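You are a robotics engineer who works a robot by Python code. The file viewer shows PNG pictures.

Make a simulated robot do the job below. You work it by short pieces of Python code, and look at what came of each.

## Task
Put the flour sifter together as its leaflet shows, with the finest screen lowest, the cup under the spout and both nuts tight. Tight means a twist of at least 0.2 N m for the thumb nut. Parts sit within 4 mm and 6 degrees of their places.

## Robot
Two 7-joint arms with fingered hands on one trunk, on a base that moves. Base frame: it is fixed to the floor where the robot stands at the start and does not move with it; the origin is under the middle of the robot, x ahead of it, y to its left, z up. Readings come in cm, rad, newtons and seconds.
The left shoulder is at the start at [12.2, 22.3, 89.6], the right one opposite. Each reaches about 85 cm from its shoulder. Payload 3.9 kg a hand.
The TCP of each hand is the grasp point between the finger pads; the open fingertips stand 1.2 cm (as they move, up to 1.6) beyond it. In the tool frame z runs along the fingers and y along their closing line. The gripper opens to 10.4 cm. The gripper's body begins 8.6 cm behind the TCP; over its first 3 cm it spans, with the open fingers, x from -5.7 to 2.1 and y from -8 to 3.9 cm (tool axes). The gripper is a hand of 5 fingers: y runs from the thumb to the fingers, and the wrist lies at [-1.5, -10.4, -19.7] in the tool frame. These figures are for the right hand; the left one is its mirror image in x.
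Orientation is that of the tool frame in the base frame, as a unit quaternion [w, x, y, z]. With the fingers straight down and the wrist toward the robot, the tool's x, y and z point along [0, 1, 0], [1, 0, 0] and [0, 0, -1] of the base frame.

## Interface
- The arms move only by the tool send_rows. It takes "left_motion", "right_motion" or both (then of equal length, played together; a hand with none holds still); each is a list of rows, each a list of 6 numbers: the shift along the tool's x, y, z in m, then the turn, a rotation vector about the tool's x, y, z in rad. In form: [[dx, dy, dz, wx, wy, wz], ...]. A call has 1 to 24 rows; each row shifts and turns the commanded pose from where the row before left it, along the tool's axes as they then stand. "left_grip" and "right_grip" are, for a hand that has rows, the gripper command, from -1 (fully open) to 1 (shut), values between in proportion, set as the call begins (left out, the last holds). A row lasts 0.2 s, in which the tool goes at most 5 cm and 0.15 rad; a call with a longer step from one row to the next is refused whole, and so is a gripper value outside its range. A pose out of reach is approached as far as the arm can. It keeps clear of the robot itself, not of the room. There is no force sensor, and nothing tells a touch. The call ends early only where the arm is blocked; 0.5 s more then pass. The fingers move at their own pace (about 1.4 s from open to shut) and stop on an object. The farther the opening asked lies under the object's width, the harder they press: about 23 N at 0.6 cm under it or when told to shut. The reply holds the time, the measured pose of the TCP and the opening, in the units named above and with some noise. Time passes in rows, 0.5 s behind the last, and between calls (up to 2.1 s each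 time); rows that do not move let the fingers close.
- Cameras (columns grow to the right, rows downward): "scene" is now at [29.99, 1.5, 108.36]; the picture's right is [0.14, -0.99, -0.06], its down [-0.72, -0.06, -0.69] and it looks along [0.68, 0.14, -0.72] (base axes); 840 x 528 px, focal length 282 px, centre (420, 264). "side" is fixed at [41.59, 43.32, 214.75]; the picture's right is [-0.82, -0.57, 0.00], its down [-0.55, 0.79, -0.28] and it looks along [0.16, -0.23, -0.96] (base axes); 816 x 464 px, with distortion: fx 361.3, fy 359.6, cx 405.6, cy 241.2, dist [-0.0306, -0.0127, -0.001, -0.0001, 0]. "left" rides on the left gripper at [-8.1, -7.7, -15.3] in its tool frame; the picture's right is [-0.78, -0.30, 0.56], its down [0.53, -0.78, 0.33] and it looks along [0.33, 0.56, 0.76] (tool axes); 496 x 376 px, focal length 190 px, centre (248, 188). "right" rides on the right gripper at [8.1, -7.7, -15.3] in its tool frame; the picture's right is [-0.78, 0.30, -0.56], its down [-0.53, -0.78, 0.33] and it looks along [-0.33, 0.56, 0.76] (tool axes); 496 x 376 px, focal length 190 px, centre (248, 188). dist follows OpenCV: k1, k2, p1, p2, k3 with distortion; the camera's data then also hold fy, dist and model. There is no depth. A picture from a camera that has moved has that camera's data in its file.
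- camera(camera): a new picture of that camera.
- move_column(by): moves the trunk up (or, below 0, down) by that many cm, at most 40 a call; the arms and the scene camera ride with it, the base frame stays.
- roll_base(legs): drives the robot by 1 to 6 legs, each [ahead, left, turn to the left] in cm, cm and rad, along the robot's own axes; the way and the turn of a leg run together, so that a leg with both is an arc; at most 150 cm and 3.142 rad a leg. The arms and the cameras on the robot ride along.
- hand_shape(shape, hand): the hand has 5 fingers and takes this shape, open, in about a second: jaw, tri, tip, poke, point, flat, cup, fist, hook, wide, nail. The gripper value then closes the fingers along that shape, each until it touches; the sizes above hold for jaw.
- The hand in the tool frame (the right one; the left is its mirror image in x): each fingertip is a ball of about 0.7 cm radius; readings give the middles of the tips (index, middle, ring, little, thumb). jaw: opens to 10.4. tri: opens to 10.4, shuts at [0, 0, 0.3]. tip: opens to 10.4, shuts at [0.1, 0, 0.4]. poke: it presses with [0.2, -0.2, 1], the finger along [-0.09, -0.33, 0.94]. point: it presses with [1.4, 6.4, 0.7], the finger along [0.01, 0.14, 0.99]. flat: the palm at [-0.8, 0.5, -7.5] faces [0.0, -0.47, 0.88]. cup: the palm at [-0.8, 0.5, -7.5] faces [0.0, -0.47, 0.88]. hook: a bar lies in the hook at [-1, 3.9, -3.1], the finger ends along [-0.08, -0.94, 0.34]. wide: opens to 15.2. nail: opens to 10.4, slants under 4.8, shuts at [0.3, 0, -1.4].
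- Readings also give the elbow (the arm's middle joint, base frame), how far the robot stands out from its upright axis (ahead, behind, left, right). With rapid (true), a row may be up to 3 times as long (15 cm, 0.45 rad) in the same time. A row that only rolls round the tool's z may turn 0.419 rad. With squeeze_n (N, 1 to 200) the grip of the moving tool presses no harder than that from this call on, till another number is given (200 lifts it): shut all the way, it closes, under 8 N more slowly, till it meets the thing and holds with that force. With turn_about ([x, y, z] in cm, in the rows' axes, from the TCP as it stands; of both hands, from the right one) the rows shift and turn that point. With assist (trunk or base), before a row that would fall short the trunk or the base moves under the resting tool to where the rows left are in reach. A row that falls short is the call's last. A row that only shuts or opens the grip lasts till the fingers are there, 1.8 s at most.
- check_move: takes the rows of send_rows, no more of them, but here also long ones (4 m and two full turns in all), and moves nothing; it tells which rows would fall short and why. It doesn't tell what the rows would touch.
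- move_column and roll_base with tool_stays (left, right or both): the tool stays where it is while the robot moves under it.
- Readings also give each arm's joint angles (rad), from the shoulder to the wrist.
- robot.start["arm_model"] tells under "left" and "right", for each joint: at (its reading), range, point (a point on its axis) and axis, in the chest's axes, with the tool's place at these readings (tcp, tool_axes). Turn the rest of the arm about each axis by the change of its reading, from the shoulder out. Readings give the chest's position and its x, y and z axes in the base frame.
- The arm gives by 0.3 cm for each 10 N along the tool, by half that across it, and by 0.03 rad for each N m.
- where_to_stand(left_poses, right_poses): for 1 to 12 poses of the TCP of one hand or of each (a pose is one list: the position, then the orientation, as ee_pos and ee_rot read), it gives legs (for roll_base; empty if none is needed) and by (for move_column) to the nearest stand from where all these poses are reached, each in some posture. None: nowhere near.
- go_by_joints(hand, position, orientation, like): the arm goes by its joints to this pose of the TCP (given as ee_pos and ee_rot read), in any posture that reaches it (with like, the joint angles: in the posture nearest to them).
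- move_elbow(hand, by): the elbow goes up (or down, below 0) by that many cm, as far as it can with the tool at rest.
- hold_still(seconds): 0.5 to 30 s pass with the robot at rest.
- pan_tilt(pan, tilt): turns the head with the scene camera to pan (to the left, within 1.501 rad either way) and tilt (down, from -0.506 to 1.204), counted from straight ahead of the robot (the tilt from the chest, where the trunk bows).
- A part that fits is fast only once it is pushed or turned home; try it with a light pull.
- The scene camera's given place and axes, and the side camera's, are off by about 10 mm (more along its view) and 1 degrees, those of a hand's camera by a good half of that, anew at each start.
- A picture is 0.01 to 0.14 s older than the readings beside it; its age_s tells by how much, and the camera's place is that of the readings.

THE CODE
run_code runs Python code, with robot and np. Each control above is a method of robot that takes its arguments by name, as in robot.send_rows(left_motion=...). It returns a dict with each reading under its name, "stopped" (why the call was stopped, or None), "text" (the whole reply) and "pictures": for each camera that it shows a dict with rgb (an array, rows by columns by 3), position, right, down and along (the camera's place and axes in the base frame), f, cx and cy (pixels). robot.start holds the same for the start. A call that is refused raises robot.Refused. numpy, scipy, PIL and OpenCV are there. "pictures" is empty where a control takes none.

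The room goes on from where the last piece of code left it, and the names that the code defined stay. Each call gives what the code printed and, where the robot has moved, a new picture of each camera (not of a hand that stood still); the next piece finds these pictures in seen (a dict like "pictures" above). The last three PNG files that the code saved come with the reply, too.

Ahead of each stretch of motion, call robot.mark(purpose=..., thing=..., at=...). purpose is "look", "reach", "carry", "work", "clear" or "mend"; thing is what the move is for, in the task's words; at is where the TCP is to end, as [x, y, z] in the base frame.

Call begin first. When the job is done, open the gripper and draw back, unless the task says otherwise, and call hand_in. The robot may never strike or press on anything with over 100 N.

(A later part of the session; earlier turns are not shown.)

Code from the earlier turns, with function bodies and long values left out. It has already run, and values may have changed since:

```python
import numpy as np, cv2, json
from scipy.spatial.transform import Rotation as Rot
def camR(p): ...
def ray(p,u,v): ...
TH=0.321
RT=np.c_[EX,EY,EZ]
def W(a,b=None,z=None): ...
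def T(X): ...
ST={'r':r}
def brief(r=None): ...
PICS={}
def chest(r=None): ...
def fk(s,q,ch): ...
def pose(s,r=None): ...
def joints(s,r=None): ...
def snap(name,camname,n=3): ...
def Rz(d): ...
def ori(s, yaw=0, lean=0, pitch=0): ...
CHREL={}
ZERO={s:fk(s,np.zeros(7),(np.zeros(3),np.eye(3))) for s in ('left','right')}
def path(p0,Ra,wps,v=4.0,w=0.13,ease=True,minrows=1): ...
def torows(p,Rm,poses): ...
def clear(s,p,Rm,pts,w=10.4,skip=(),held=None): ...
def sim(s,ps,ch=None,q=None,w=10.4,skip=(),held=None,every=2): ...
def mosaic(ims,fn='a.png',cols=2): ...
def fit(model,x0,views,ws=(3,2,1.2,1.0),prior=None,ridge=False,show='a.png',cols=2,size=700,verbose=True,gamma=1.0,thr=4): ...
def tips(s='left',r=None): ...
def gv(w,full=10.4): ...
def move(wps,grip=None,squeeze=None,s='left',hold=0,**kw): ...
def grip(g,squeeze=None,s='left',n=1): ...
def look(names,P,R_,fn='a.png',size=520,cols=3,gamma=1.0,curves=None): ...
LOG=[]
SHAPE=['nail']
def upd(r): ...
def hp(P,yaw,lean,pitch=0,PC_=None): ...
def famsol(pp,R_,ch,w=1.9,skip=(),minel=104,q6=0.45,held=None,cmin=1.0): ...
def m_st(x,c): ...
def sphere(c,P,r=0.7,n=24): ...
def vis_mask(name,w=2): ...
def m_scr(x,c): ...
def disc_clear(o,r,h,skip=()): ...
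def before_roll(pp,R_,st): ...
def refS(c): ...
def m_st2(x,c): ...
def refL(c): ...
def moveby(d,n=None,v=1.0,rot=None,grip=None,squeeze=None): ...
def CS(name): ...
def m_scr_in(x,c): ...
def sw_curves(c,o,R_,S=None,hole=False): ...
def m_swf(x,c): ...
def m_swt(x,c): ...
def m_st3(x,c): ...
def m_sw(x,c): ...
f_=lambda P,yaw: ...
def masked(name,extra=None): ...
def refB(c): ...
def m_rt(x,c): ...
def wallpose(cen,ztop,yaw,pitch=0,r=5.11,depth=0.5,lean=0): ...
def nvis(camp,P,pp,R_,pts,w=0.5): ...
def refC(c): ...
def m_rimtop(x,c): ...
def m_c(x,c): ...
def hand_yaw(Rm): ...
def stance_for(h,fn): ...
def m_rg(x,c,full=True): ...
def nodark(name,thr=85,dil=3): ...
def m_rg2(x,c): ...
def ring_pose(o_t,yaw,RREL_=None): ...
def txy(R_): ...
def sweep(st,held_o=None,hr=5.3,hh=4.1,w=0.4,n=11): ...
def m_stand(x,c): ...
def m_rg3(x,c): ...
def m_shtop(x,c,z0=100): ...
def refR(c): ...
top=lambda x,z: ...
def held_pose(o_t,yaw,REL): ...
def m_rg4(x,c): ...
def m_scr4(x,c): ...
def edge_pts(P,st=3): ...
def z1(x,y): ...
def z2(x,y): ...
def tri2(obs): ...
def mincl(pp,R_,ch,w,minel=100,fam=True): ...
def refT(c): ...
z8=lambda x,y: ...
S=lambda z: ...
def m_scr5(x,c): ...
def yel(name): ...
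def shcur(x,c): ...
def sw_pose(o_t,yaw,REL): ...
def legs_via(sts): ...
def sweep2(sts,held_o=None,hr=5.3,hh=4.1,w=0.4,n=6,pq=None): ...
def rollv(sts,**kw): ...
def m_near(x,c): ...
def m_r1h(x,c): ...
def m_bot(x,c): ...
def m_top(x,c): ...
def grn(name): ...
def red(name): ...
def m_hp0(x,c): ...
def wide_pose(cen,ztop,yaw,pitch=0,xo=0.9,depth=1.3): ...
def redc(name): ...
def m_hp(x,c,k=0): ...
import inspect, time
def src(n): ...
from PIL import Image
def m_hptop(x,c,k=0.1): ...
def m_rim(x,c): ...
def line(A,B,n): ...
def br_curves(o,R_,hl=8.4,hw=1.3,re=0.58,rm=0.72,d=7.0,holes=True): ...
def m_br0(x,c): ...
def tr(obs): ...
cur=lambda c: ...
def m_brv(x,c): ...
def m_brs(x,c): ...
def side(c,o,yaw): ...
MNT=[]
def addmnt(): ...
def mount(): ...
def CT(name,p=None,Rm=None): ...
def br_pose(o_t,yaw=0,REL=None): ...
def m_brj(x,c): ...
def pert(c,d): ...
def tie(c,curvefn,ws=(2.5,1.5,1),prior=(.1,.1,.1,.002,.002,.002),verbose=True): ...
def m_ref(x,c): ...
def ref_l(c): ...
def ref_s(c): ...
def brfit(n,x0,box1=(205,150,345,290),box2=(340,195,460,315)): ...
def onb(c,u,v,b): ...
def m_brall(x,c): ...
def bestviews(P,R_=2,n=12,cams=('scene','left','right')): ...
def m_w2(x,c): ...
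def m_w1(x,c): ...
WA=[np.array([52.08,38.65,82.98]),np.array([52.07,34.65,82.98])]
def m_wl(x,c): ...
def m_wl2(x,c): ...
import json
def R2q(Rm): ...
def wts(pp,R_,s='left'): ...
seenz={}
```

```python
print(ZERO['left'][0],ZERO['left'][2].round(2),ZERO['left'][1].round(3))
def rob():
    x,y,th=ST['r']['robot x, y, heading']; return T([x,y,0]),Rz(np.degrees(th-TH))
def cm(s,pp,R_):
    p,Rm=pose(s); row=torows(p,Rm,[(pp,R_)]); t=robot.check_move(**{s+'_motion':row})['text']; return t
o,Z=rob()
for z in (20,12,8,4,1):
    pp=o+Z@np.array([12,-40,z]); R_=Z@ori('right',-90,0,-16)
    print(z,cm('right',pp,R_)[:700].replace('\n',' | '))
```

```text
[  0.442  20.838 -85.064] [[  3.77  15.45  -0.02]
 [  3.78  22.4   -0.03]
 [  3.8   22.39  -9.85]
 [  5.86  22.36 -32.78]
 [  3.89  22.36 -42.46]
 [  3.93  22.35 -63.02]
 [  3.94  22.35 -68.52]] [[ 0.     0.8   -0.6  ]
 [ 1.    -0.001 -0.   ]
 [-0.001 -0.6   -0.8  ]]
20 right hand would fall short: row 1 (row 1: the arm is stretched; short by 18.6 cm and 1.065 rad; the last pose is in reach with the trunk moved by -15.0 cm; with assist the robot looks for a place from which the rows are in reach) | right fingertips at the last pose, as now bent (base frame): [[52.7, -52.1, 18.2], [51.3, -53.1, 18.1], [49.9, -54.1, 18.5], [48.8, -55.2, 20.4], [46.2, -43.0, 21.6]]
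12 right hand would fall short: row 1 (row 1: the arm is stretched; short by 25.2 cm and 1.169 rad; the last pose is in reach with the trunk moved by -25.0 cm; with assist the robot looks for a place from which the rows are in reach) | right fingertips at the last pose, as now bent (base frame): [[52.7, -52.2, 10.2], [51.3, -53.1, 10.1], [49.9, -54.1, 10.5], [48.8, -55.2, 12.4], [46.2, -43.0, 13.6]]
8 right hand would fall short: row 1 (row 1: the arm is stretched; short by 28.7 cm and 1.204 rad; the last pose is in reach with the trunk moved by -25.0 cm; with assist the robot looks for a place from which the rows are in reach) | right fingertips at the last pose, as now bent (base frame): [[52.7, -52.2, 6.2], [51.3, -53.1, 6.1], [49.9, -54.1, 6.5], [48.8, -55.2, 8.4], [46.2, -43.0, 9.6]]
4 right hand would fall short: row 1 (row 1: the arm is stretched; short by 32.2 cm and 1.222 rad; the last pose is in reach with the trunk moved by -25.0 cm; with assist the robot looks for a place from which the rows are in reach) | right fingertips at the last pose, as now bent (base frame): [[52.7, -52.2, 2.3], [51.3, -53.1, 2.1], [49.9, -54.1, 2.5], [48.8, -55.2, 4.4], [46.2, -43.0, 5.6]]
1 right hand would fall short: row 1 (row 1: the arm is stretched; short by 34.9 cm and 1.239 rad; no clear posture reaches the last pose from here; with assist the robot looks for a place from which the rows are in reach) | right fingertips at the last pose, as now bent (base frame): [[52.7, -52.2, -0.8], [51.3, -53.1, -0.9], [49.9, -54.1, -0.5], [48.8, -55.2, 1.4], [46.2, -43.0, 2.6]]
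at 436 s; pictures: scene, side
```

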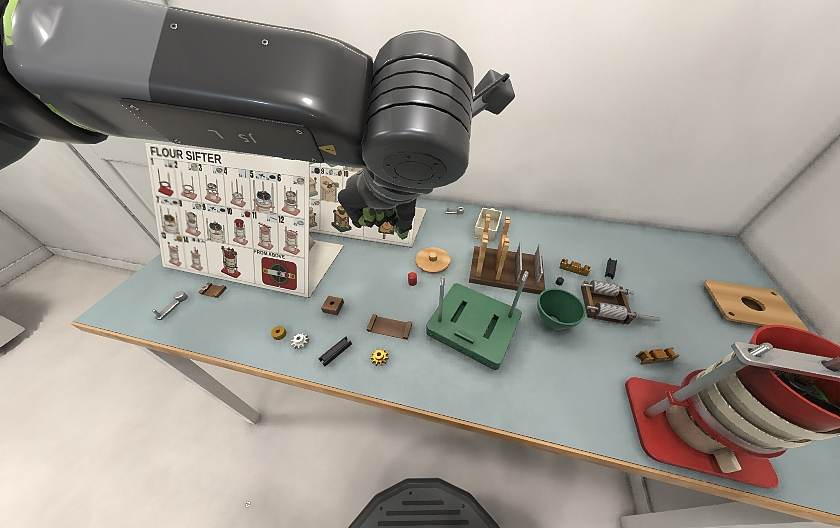

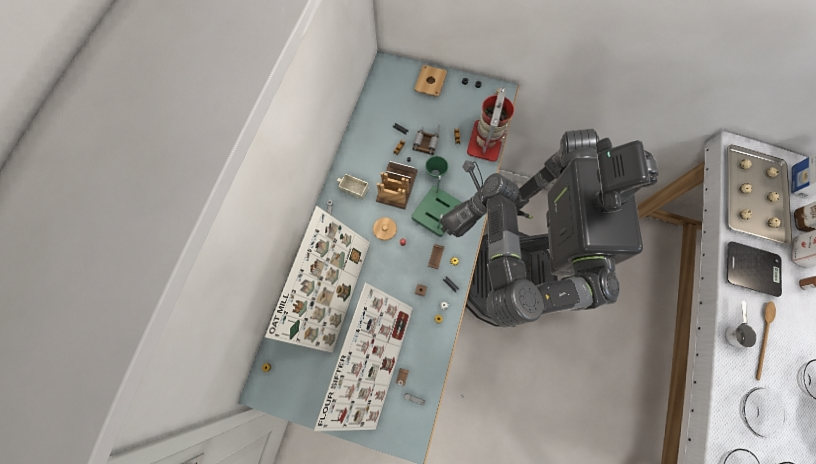

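```python
import re
def okcm(s,pp,R_):
    t=cm(s,pp,R_); m=re.search(r'trunk moved by (-?[\d.]+)',t)
    return (float(m.group(1)) if m else (0.0 if 'fall short' not in t or 'another posture' in t else None)),t
def lowest(s,x,y,yaw,lean,pitch,lo=-2,hi=12,n=6):
    o,Z=rob(); R_=Z@ori(s,yaw,lean,pitch); best=None
    k,t=okcm(s,o+Z@np.array([x,y,hi]),R_)
    if k is None: return None
    for i in range(n):
        m=(lo+hi)/2; k,t=okcm(s,o+Z@np.array([x,y,m]),R_)
        if k is None: lo=m
        else: hi=m; best=k
    return round(hi,2),best
t0=time.time()
for x,y in [(12,-40),(12,-37),(12,-34),(20,-36),(20,-32),(26,-30)]:
    print(x,y,[lowest('right',x,y,-90,0,pt) for pt in (0,-16)],round(time.time()-t0))
```

```text
12 -40 [(3.03, -25.0), (1.94, -25.0)] 9
12 -37 [(8.72, -25.0), (1.28, -25.0)] 18
12 -34 [(11.56, -25.0), (0.84, -25.0)] 27
20 -36 [(2.81, -25.0), (1.28, -25.0)] 36
20 -32 [(9.38, -25.0), (0.84, -25.0)] 47
26 -30 [(3.47, -25.0), (1.5, -25.0)] 57
at 436 s; pictures: scene, side
```

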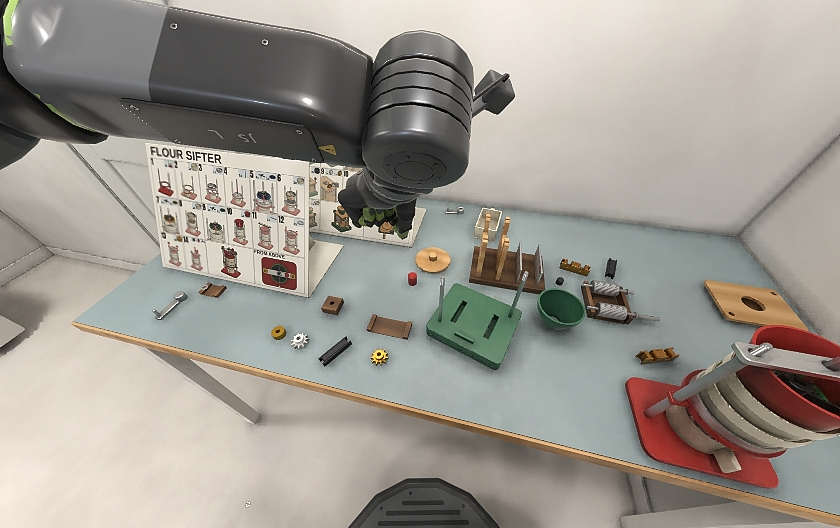

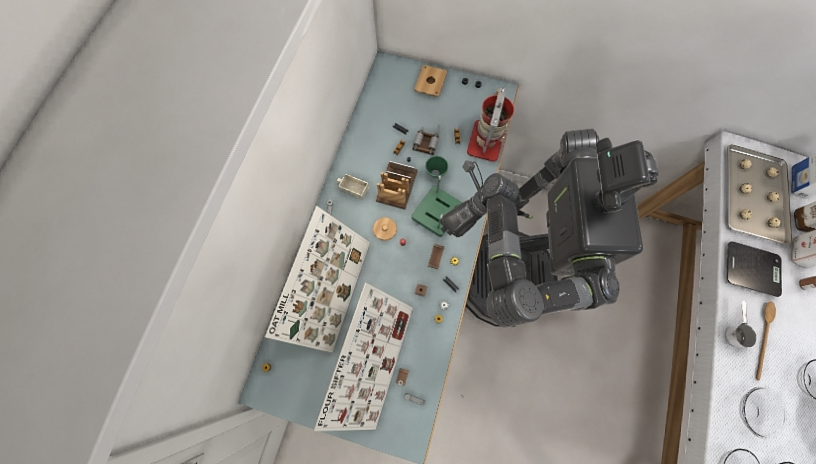

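```python
def zoom(nm,box,size=600,gain=1.5):
    im=Image.fromarray(PICS[nm]['rgb']).crop(box); s_=size/max(im.size); im=im.resize((int(im.width*s_),int(im.height*s_)),Image.LANCZOS)
    a_=np.clip(255*(np.array(im)/255.)**0.7*1.1,0,255).astype(np.uint8); cv2.putText(a_,nm,(4,14),0,0.5,(255,255,0),1); return a_
snap('r163','right',6)
ims=[zoom('s142',(425,215,460,250)),zoom('s138',(420,210,455,245)),zoom('s150',(390,222,430,262)),zoom('s152',(392,220,432,260)),zoom('l163',(228,210,268,250)),zoom('r163',(212,272,252,312)),
     zoom('s136',(255,230,285,260)),zoom('s137',(385,175,420,210)),zoom('s158',(410,228,445,263))]
mosaic(ims,'a.png',3)
print([k for k in PICS if k[0]=='s' and k[1:].isdigit() and 24<int(k[1:])<46])
```

```text
['s25', 's26', 's29', 's30', 's32', 's33', 's35', 's36', 's37', 's38', 's39', 's40', 's41', 's42', 's44', 's45']
at 436 s; pictures: a.png
```

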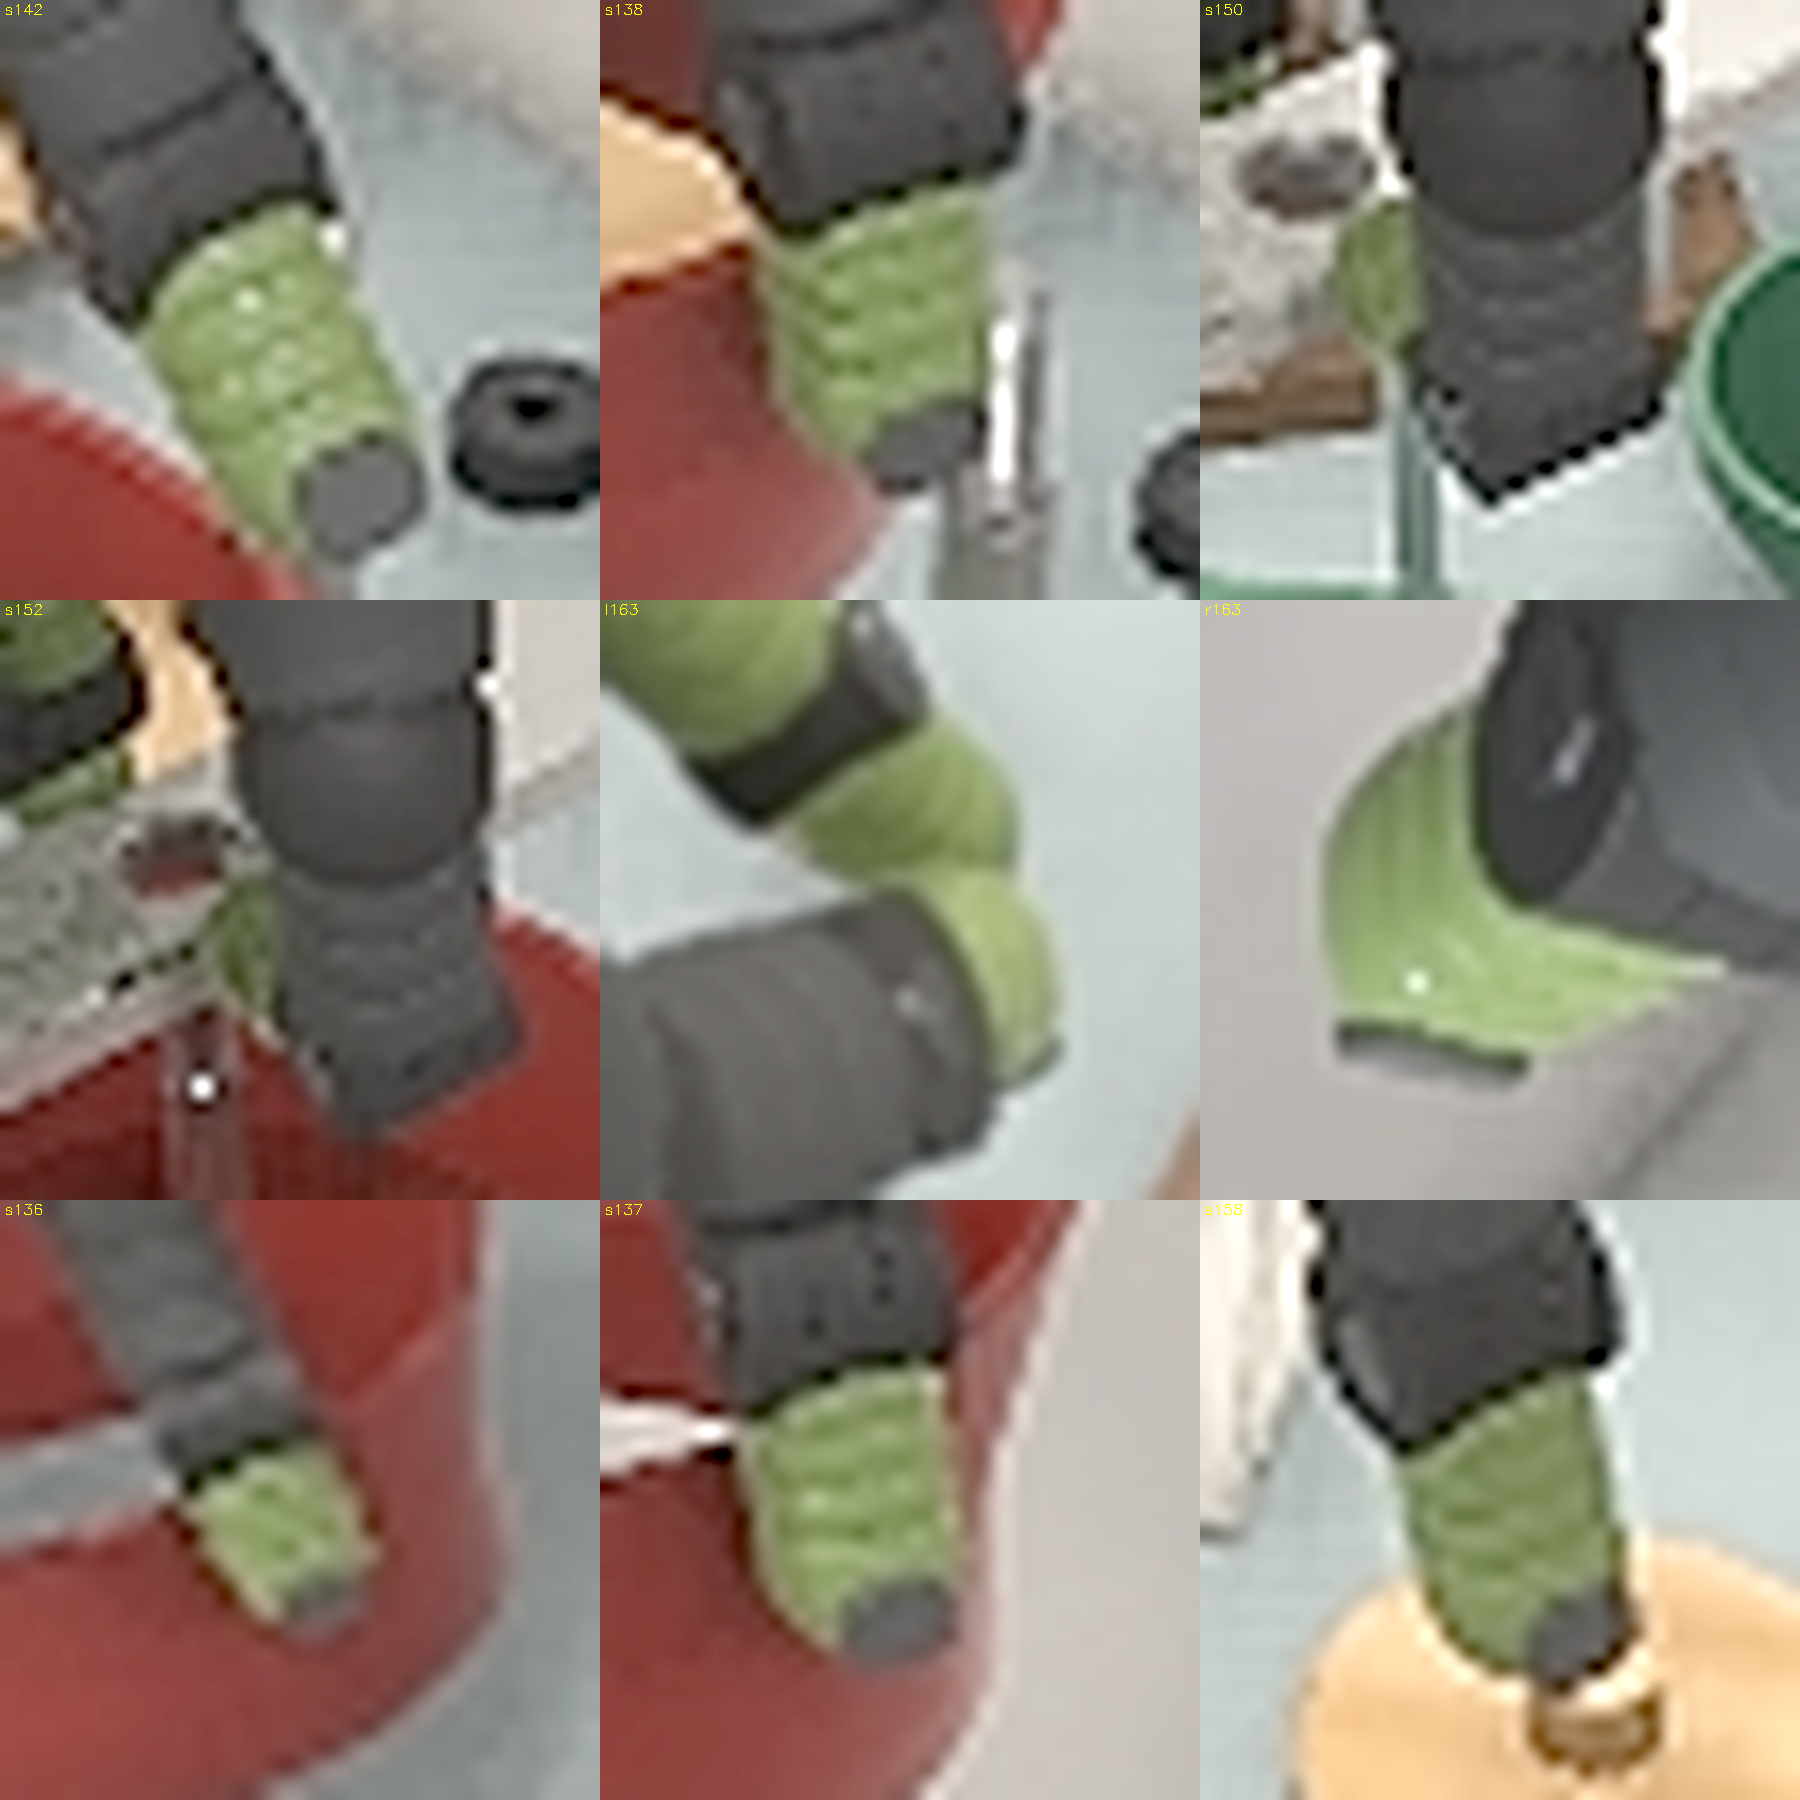

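```python
PCN=np.array([-0.22,-0.08,-1.42])
YN,LN,PN=83,3,-1.5
SHAPE[0]='nail'
pw,Rw=hp([WA[0][0],WA[0][1],83.40],YN,LN,PN,PCN)
p,Rm=pose('left')
wps=[(np.array([49,16,100.]),ori('left',72,LN,0)),(pw+[-1.5,-2,7],Rw),(pw+[0,0,1.6],Rw)]
ps=path(p,Rm,wps,v=4); qe=sim('left',ps+[(pw,Rw)],w=3,every=3)
print(clear('left',pw,Rw,fk('left',qe,chest())[2],2.2)[:3])
robot.mark(purpose='reach',thing='washer',at=W(*pw).tolist())
r=upd(robot.hand_shape(shape='nail',hand='left'))
r=move(wps,v=4,grip=gv(2.2)); brief(r); print(r['left_fingertips']); addmnt()
snap('l164','left',5); c=CT('l164'); tp=tips()[[0,4]]; print(tp,tp.mean(0))
xw=fit(m_wl,[*WA[0][:2],83.06,0,0],[c],ws=(3,2,1.2),prior=[.3,.3,.001,.1,.1],show=None)
look([c],WA[0]+[0,-0.5,1],4,size=900,cols=1,curves=lambda c:m_wl(xw,c)+[tips()[[0,4]]])
```

```text
0 [ 51. -10. 109.] [ 2.16  0.35 -1.72  1.98 -1.72  1.74 -0.81]  el [ 32.  13. 131.] 12.5 thumb-grodL
3 [ 50.   2. 105.] [ 2.13  0.63 -1.83  2.08 -1.78  1.74 -0.89]  el [ 27.  21. 128.] 17.0 index-leafA
6 [ 49.  13. 101.] [ 2.09  0.86 -1.96  2.04 -1.91  1.69 -1.03]  el [ 22.  25. 125.] 13.3 index-leafA
9 [49. 24. 97.] [ 2.02  1.04 -2.05  1.87 -2.04  1.55 -1.21]  el [ 17.  28. 122.] 11.3 index-leafA
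12 [50. 35. 91.] [ 1.9   1.07 -2.1   1.55 -2.08  1.32 -1.34]  el [ 17.  29. 119.] 8.1 index-leafA
15 [52. 39. 84.] [ 1.71  0.96 -2.12  1.27 -2.06  1.11 -1.35]  el [ 21.  27. 116.] 2.2 little-crankO
16 [52. 39. 82.] [ 1.67  0.95 -2.13  1.25 -2.07  1.08 -1.34]  el [ 21.  27. 115.] 0.7 little-crankO
[(np.float64(0.7427981394117044), 'little', 'crankO'), (np.float64(2.0946604080349975), 'cam', 'leafA'), (np.float64(2.0979637024724864), 'index', 'leafA')]
t 441.2 robot a,b [ 10.416 -24.962] h 0.563 trunk [-27.1, 12.1] out [58.6, 38.4, 57.9, 40.1] head [-0.002, 0.749]
  left T [51.927 38.967 83.76 ] w 2.25 nail q [1.695, 0.977, -2.093, 1.283, -2.073, 1.126, -1.36] elbowT [ 20.499  27.549 115.96 ]
  right T [ 13.692 -54.22   34.55 ] w 10.37 jaw q [-0.23, 0.363, -0.625, 0.731, 0.438, -0.473, 0.55] elbowT [ 13.739 -57.47   85.37 ]
[[-0.29, 1.91, -1.43], [0.91, -0.27, -4.71], [2.55, -0.64, -5.62], [3.72, -0.87, -6.16], [-0.27, -1.93, -1.53]]
[[52.376 40.881 85.143]
 [51.886 37.077 85.362]] [52.131 38.979 85.252]
fit [52.008 38.764 83.06   0.001  0.003] +- [0.009 0.011 0.001 0.1   0.1  ] res ['0.11/45']
at 441 s; pictures: scene, left, side, a.png
```

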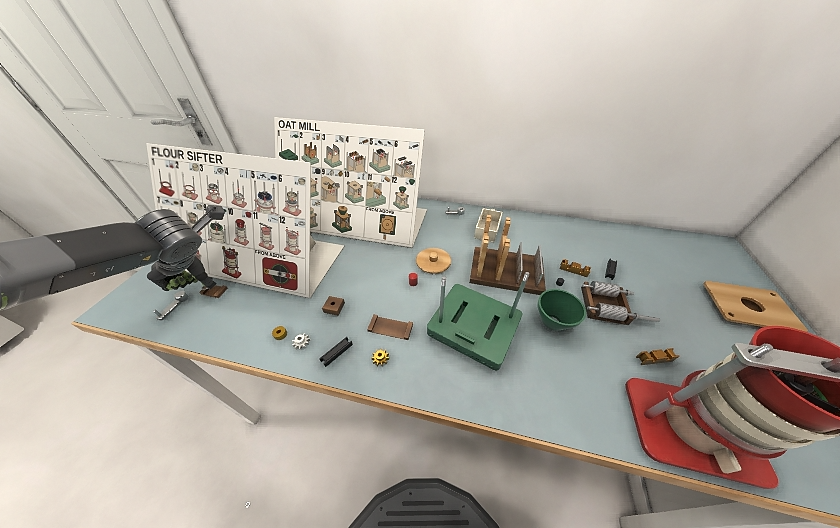

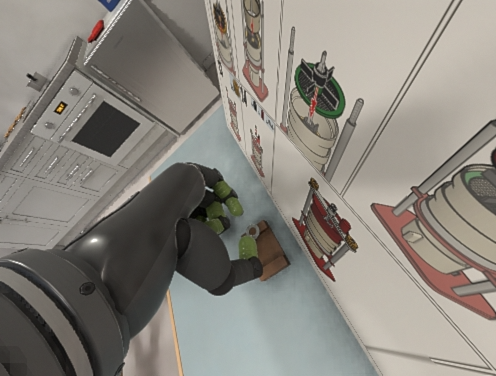

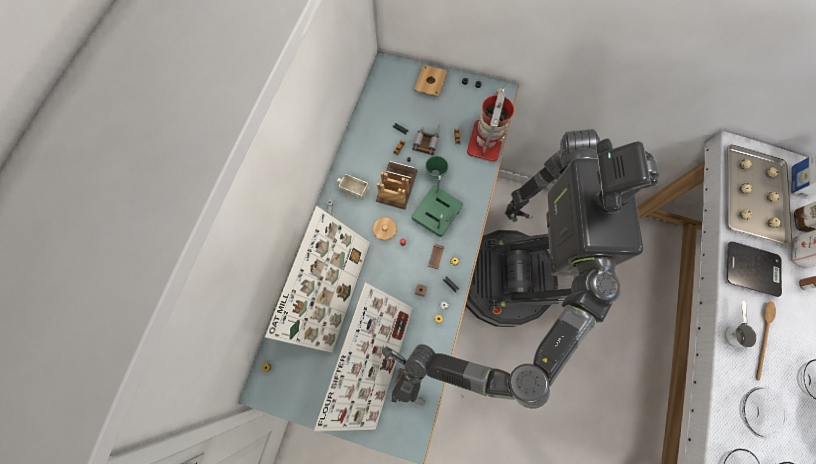

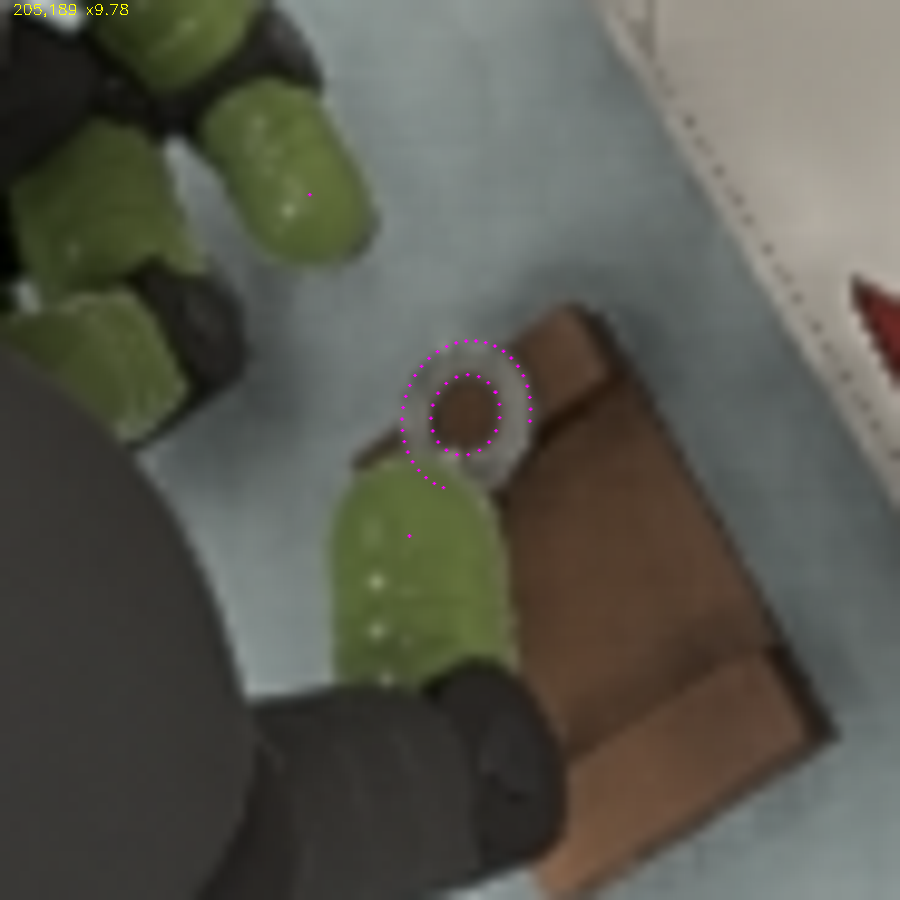

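```python
p,Rm=pose('left')
def ontool(c,u,v,x):
    o,d=ray(c,u,v); o=Rm.T@(o-p); d=Rm.T@d; return o+d*(x-o[0])/d[0]
for uv in [(505,770),(565,790),(540,855),(470,662)]:
    print(uv,[ontool(c,205+uv[0]/9.78,189+uv[1]/9.78,x).round(2) for x in (-0.9,-1.1,-1.3)])
for uv in [(285,50),(320,85)]:
    print('idx',uv,[ontool(c,205+uv[0]/9.78,189+uv[1]/9.78,x).round(2) for x in (-0.9,-1.1)])
def camtool(name):
    pc=PICS[name]; mp,mR=mount(); R_=RT.T@camR(pc)@mR.T; return RT.T@pc['position']-R_@mp,R_
ch=chest()
for nm,pp,q in [('l159',[52.224,34.663,85.29],[1.784,1.033,-2.157,1.529,-2.203,1.147,-1.04]),('l160',[51.984,34.827,83.39],[1.738,1.019,-2.173,1.536,-2.283,1.138,-0.963]),('l161',[51.797,34.837,83.32],[1.737,1.021,-2.173,1.536,-2.285,1.136,-0.963]),('l162',[51.69,34.735,84.68],[1.766,1.038,-2.164,1.559,-2.272,1.162,-0.986]),('l164',p,joints('left'))]:
    f_=fk('left',q,ch)[0]; print(nm,np.array(pp)-f_,camtool(nm)[0]-f_,f_)
print(np.mean([m[0] for m in MNT],0),np.std([m[0] for m in MNT],0),len(MNT))
```

```text
(505, 770) [array([-0.9 , -4.36, -2.25]), array([-1.1 , -4.45, -2.6 ]), array([-1.3 , -4.53, -2.95])]
(565, 790) [array([-0.9 , -4.52, -1.38]), array([-1.1 , -4.6 , -1.75]), array([-1.3 , -4.68, -2.12])]
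(540, 855) [array([-0.9 , -5.04, -2.13]), array([-1.1 , -5.11, -2.48]), array([-1.3 , -5.18, -2.84])]
(470, 662) [array([-0.9 , -3.46, -2.26]), array([-1.1 , -3.56, -2.61]), array([-1.3 , -3.67, -2.96])]
idx (285, 50) [array([-0.9 ,  3.18, -2.06]), array([-1.1 ,  2.91, -2.42])]
idx (320, 85) [array([-0.9 ,  2.9 , -1.57]), array([-1.1 ,  2.64, -1.94])]
l159 [ 0.204 -0.075 -0.409] [ 0.387  0.178 -0.51 ] [52.02  34.738 85.699]
l160 [ 0.266  0.062 -0.33 ] [ 0.188  0.167 -0.496] [51.718 34.765 83.72 ]
l161 [ 0.129 -0.    -0.36 ] [ 0.231  0.132 -0.558] [51.668 34.837 83.68 ]
l162 [ 0.139 -0.053 -0.38 ] [ 0.238  0.191 -0.501] [51.551 34.788 85.06 ]
l164 [ 0.303  0.157 -0.09 ] [ 0.409  0.224 -0.216] [51.624 38.81  83.85 ]
[ -8.089  -7.595 -15.177] [0.095 0.087 0.053] 14
at 441 s; pictures: none, as the robot has not moved
```

```python
def mount():
    U,_,Vt=np.linalg.svd(np.mean([m[1] for m in MNT],0)); return np.mean([m[0] for m in MNT],0),U@Vt
c=CT('l164'); xw=fit(m_wl,[*WA[0][:2],83.06,0,0],[c],ws=(3,2,1.2),prior=[.3,.3,.001,.1,.1],show=None)
PCN=np.array([-0.28,-0.05,-1.48])
pw,Rw=hp([xw[0],xw[1],83.47],YN+1,LN-1,0,PCN)
r=move([(pw+[0,0,1.0],Rw),(pw,Rw)],v=0.6); brief(r); print(r['left_fingertips']); addmnt()
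snap('l165','left',5); c=CT('l165'); tp=tips()[[0,4]]; print(tp,tp.mean(0))
xw=fit(m_wl,[*xw[:2],83.06,0,0],[c],ws=(2,1.2),prior=[.3,.3,.001,.1,.1],show=None)
look([c],WA[0]+[0,-0.3,0.3],3.2,size=900,cols=1,curves=lambda c:m_wl(xw,c)+[tips()[[0,4]]])
```

```text
fit [52.064 38.804 83.06   0.     0.001] +- [0.009 0.011 0.001 0.1   0.1  ] res ['0.09/45']
t 442.2 robot a,b [ 10.416 -24.962] h 0.563 trunk [-27.1, 12.1] out [58.5, 38.4, 57.8, 40.1] head [-0.002, 0.749]
  left T [51.785 39.046 81.85 ] w 2.25 nail q [1.655, 0.951, -2.107, 1.271, -2.122, 1.119, -1.297] elbowT [ 21.084  27.376 115.27 ]
  right T [ 13.695 -54.21   34.54 ] w 10.37 jaw q [-0.23, 0.363, -0.625, 0.731, 0.438, -0.473, 0.55] elbowT [ 13.739 -57.47   85.37 ]
[[-0.29, 1.91, -1.43], [0.91, -0.27, -4.71], [2.55, -0.64, -5.62], [3.72, -0.87, -6.16], [-0.27, -1.93, -1.53]]
[[52.223 40.911 83.301]
 [51.784 37.095 83.378]] [52.004 39.003 83.34 ]
fit [52.059 38.81  83.06  -0.003  0.002] +- [0.008 0.01  0.001 0.1   0.1  ] res ['0.10/48']
at 442 s; pictures: scene, left, side, a.png
```

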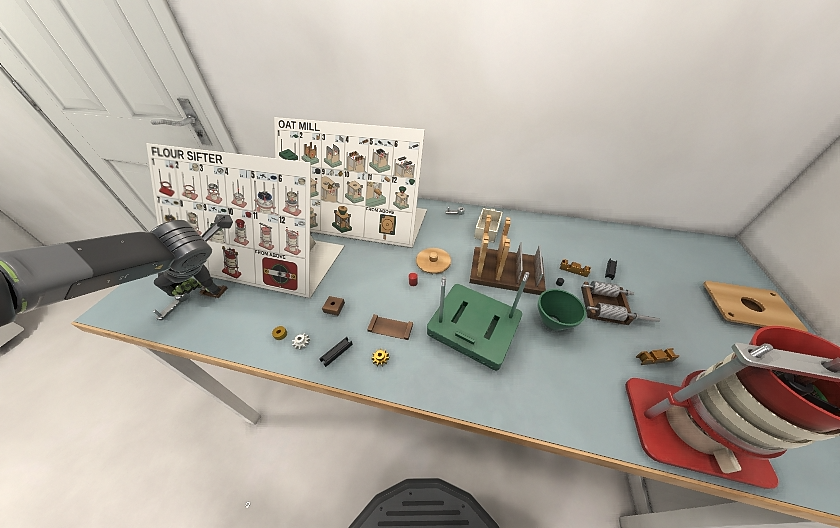

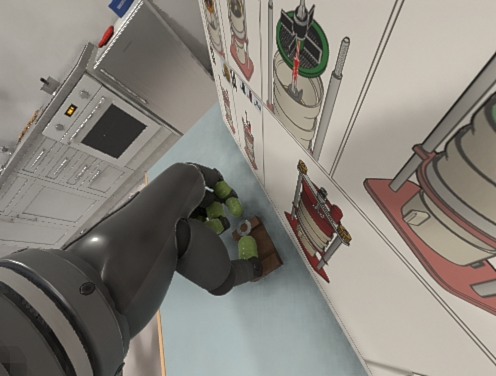

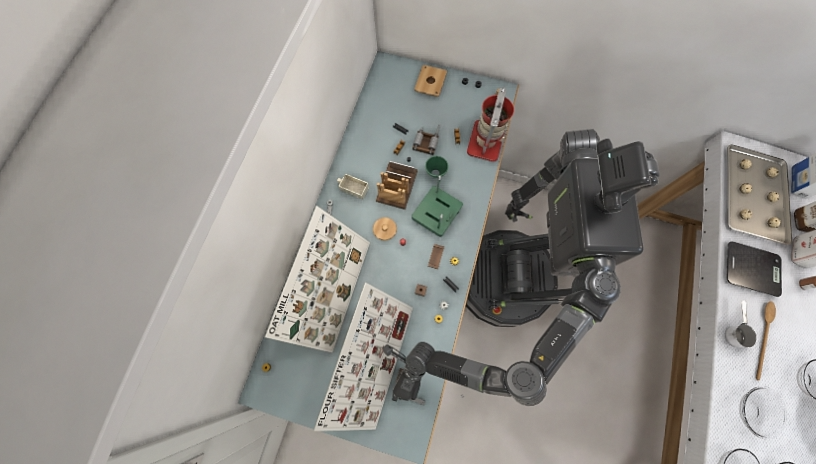

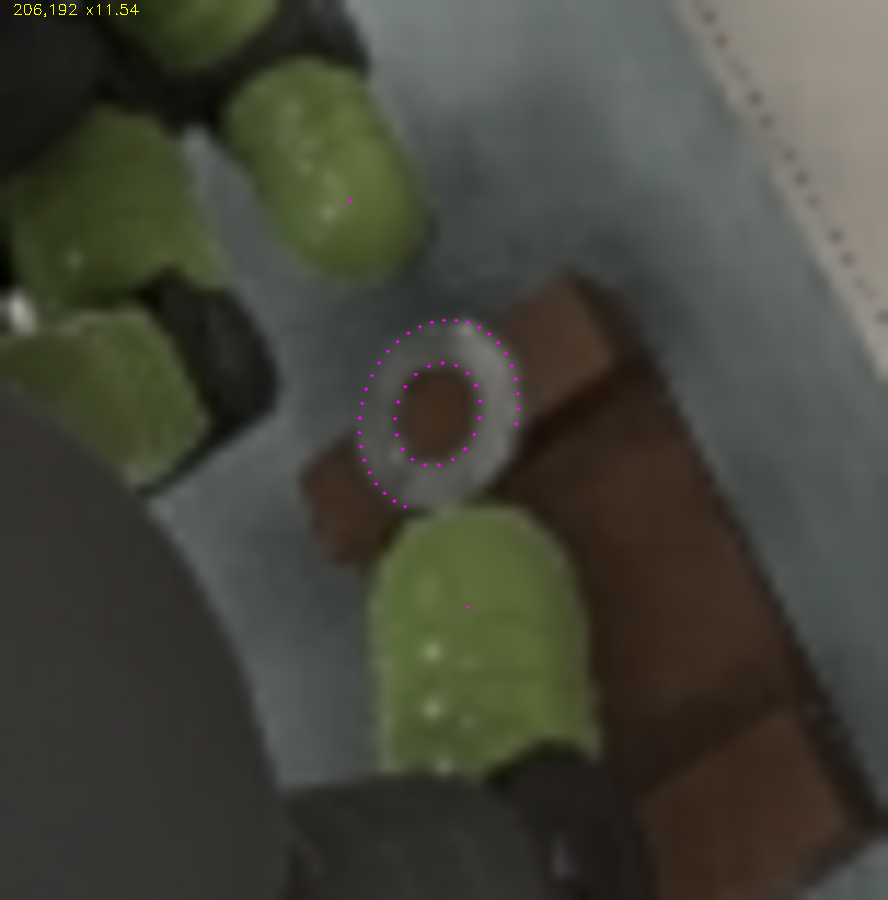

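```python
p,Rm=pose('left')
r=move([(p+[0.05,-0.12,0.08],Rm)],v=0.5)
r=grip(1,squeeze=2,n=1); brief(r); addmnt()
snap('l166','left',6); c=CT('l166'); tp=tips()[[0,4]]; print(tp,tp.mean(0))
def wz(nms,box=(222,200,268,256),gain=2.4,fn='a.png'):
    ims=[]
    for nm in nms:
        im=Image.fromarray(PICS[nm]['rgb']).crop(box); im=im.resize((im.width*13,im.height*13),Image.BICUBIC); a_=np.clip((np.array(im).astype(float)-25)*gain,0,255).astype(np.uint8); cv2.putText(a_,nm,(4,14),0,0.5,(255,0,255),1); ims.append(a_)
    mosaic(ims,fn,min(3,len(ims)))
wz(['l165','l166'])
```

```text
width 1.2 [[-0.28, 1.09, -1.34], [0.92, -0.28, -4.98], [2.54, -0.68, -5.66], [3.6, -0.77, -6.3], [-0.34, -1.48, -1.53]]
t 443.8 robot a,b [ 10.416 -24.962] h 0.563 trunk [-27.1, 12.1] out [58.5, 38.4, 57.1, 40.1] head [-0.002, 0.749]
  left T [51.851 38.739 82.03 ] w 1.2 nail q [1.658, 0.949, -2.105, 1.274, -2.121, 1.122, -1.297] elbowT [ 21.378  27.499 114.93 ]
  right T [ 13.692 -54.22   34.54 ] w 10.37 jaw q [-0.23, 0.363, -0.625, 0.731, 0.438, -0.473, 0.55] elbowT [ 13.739 -57.47   85.37 ]
[[52.197 39.789 83.386]
 [51.966 37.228 83.563]] [52.081 38.509 83.475]
at 444 s; pictures: scene, left, side, a.png
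```

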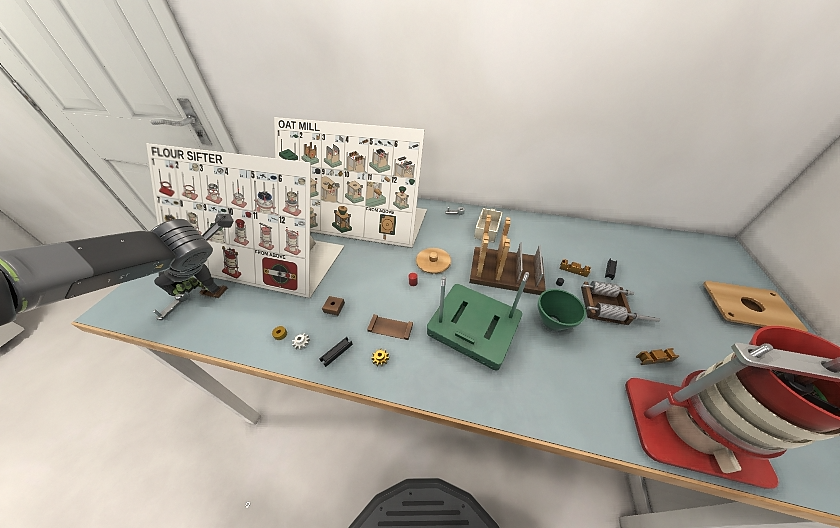

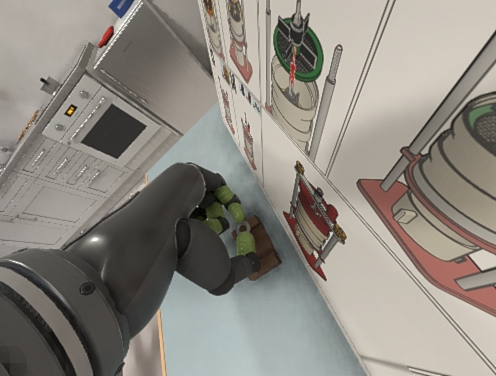

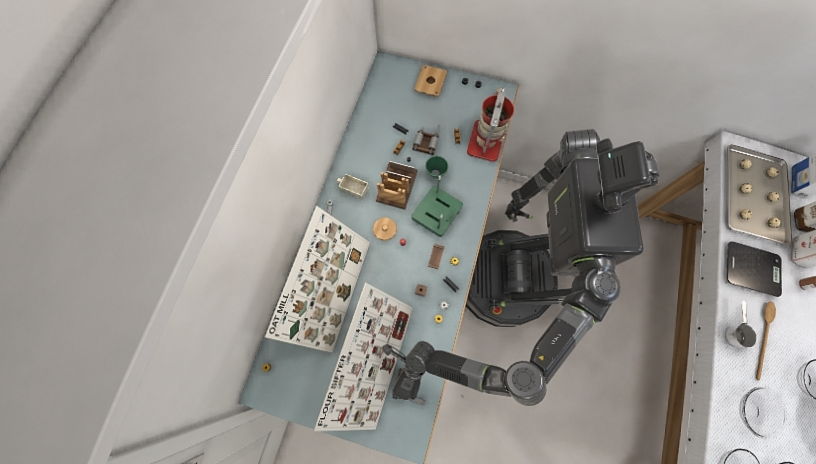

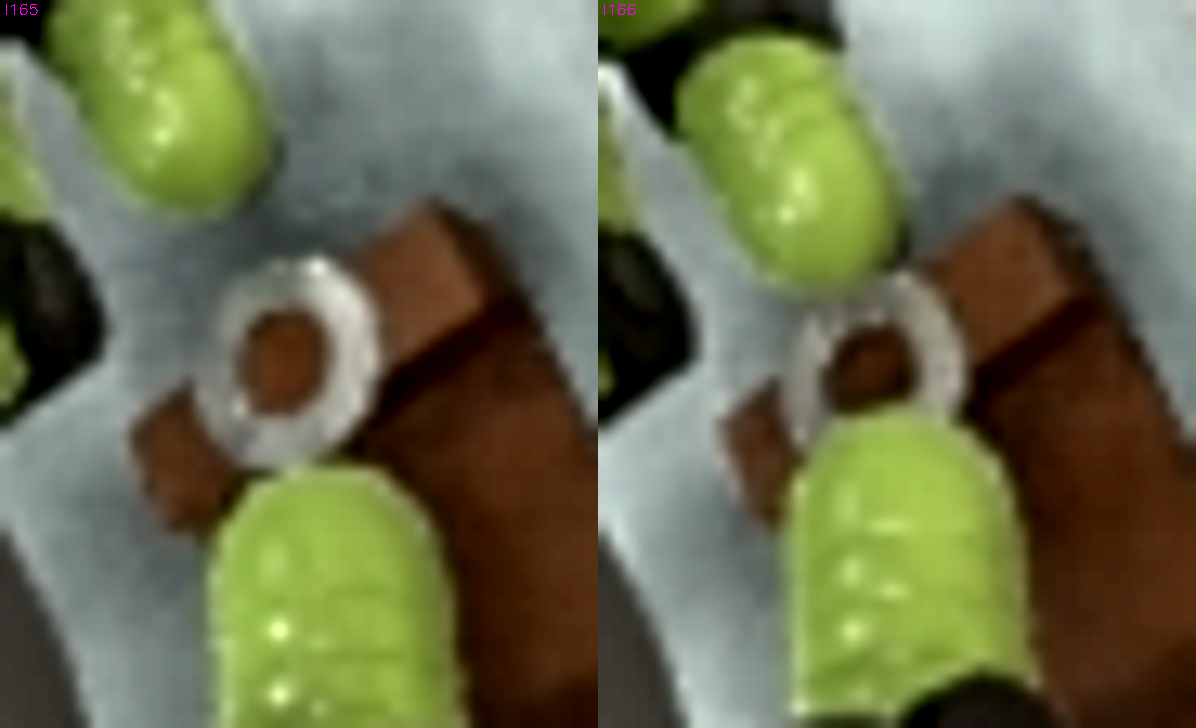

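```python
robot.mark(purpose='carry',thing='washer',at=W(44.57,-54.94,104.6).tolist())
p,Rm=pose('left')
r=move([(p+[0,0,0.45],Rm)],v=0.16,ease=False); brief(r); print(r['left_fingertips'])
snap('l167','left',6); tp=tips()[[0,4]]; print(tp,tp.mean(0))
wz(['l165','l166','l167'])
```

```text
t 444.7 robot a,b [ 10.416 -24.962] h 0.563 trunk [-27.1, 12.1] out [58.6, 38.4, 57.0, 40.1] head [-0.002, 0.749]
  left T [51.975 38.729 82.39 ] w 0.91 nail q [1.665, 0.951, -2.103, 1.274, -2.119, 1.129, -1.302] elbowT [ 21.546  27.307 115.1  ]
  right T [ 13.695 -54.21   34.54 ] w 10.37 jaw q [-0.23, 0.363, -0.625, 0.731, 0.438, -0.473, 0.55] elbowT [ 13.739 -57.47   85.37 ]
[[-0.3, 1.07, -1.31], [0.75, -0.31, -5.17], [2.52, -0.58, -5.84], [3.59, -0.7, -6.44], [-0.34, -1.4, -1.47]]
[[52.339 39.758 83.717]
 [52.1   37.298 83.864]] [52.22  38.528 83.79 ]
at 445 s; pictures: scene, left, side, a.png
```

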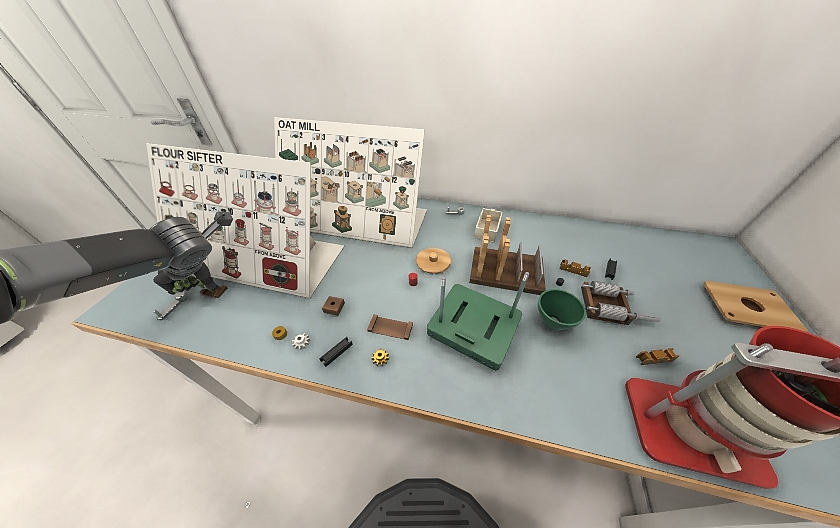

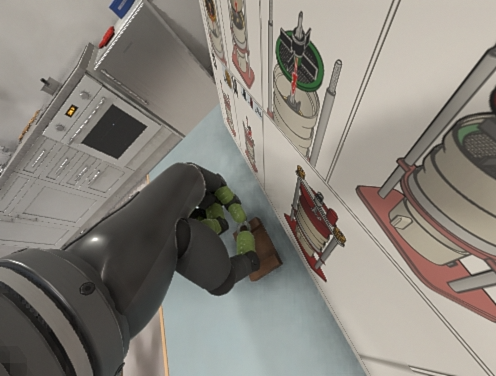

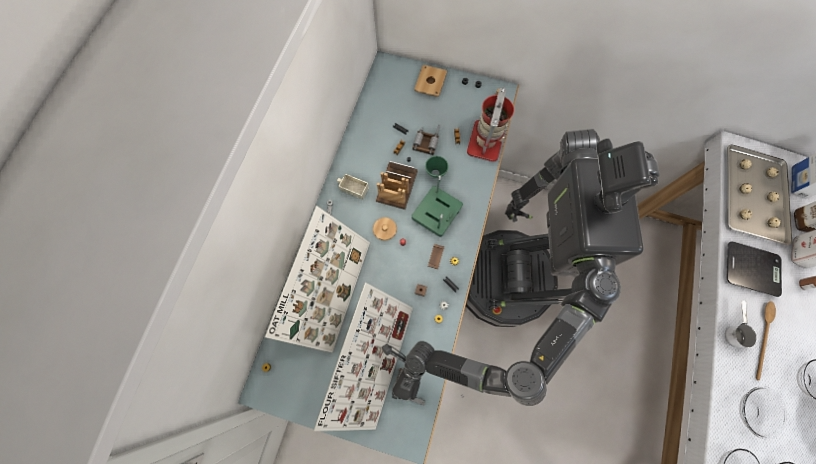

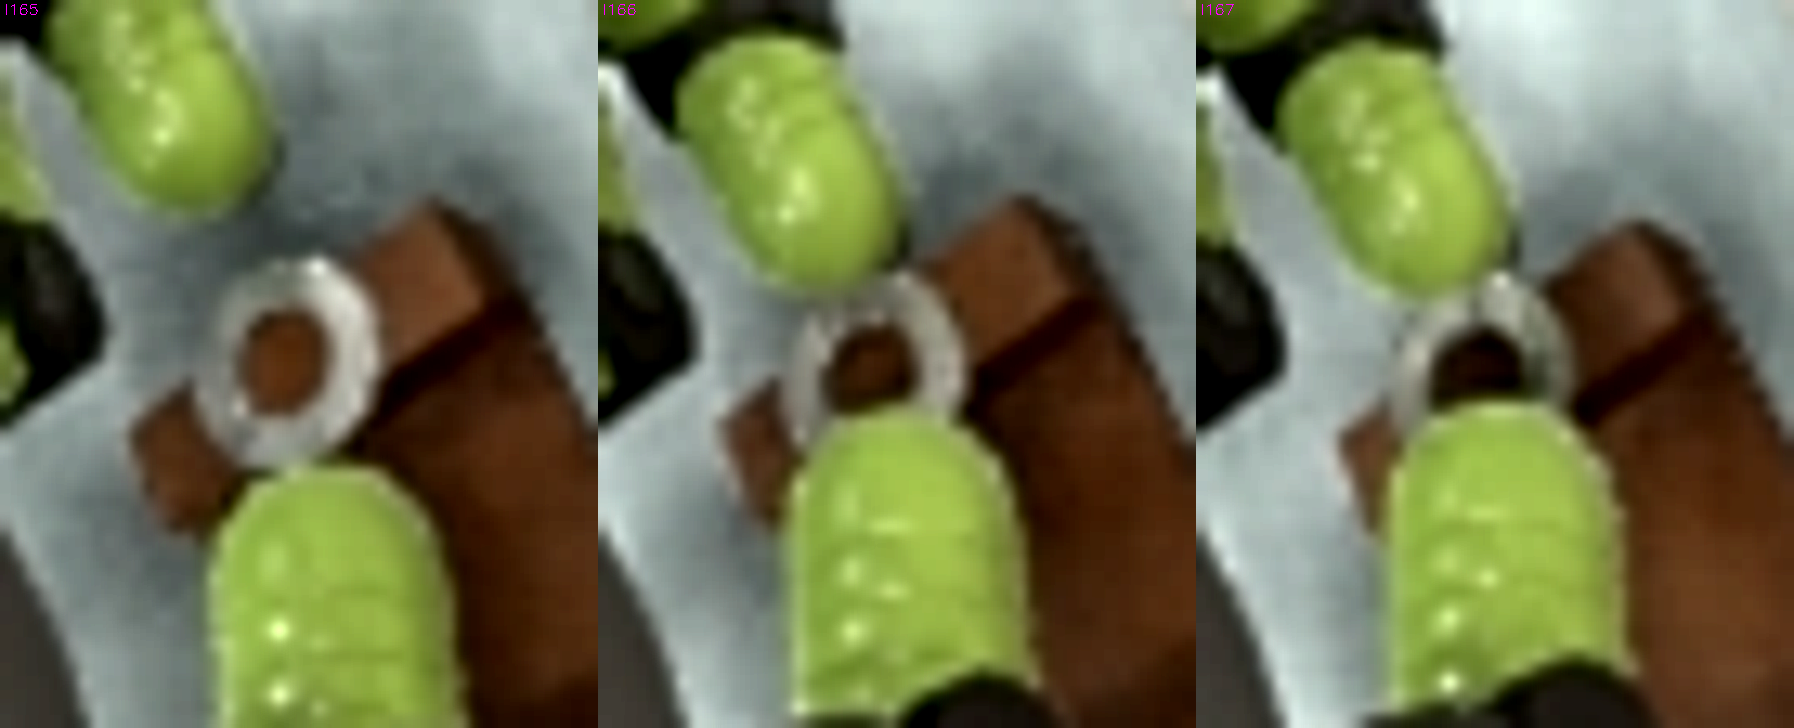

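```python
r=upd(robot.hold_still(seconds=4)); print(r['time'],r['left_width'],r['left_fingertips'])
snap('l168','left',6)
wz(['l166','l167','l168'])
```

```text
448.7 0.91 [[-0.3, 1.07, -1.31], [0.75, -0.31, -5.17], [2.52, -0.58, -5.84], [3.59, -0.7, -6.44], [-0.34, -1.4, -1.47]]
at 449 s; pictures: scene, side, a.png
```

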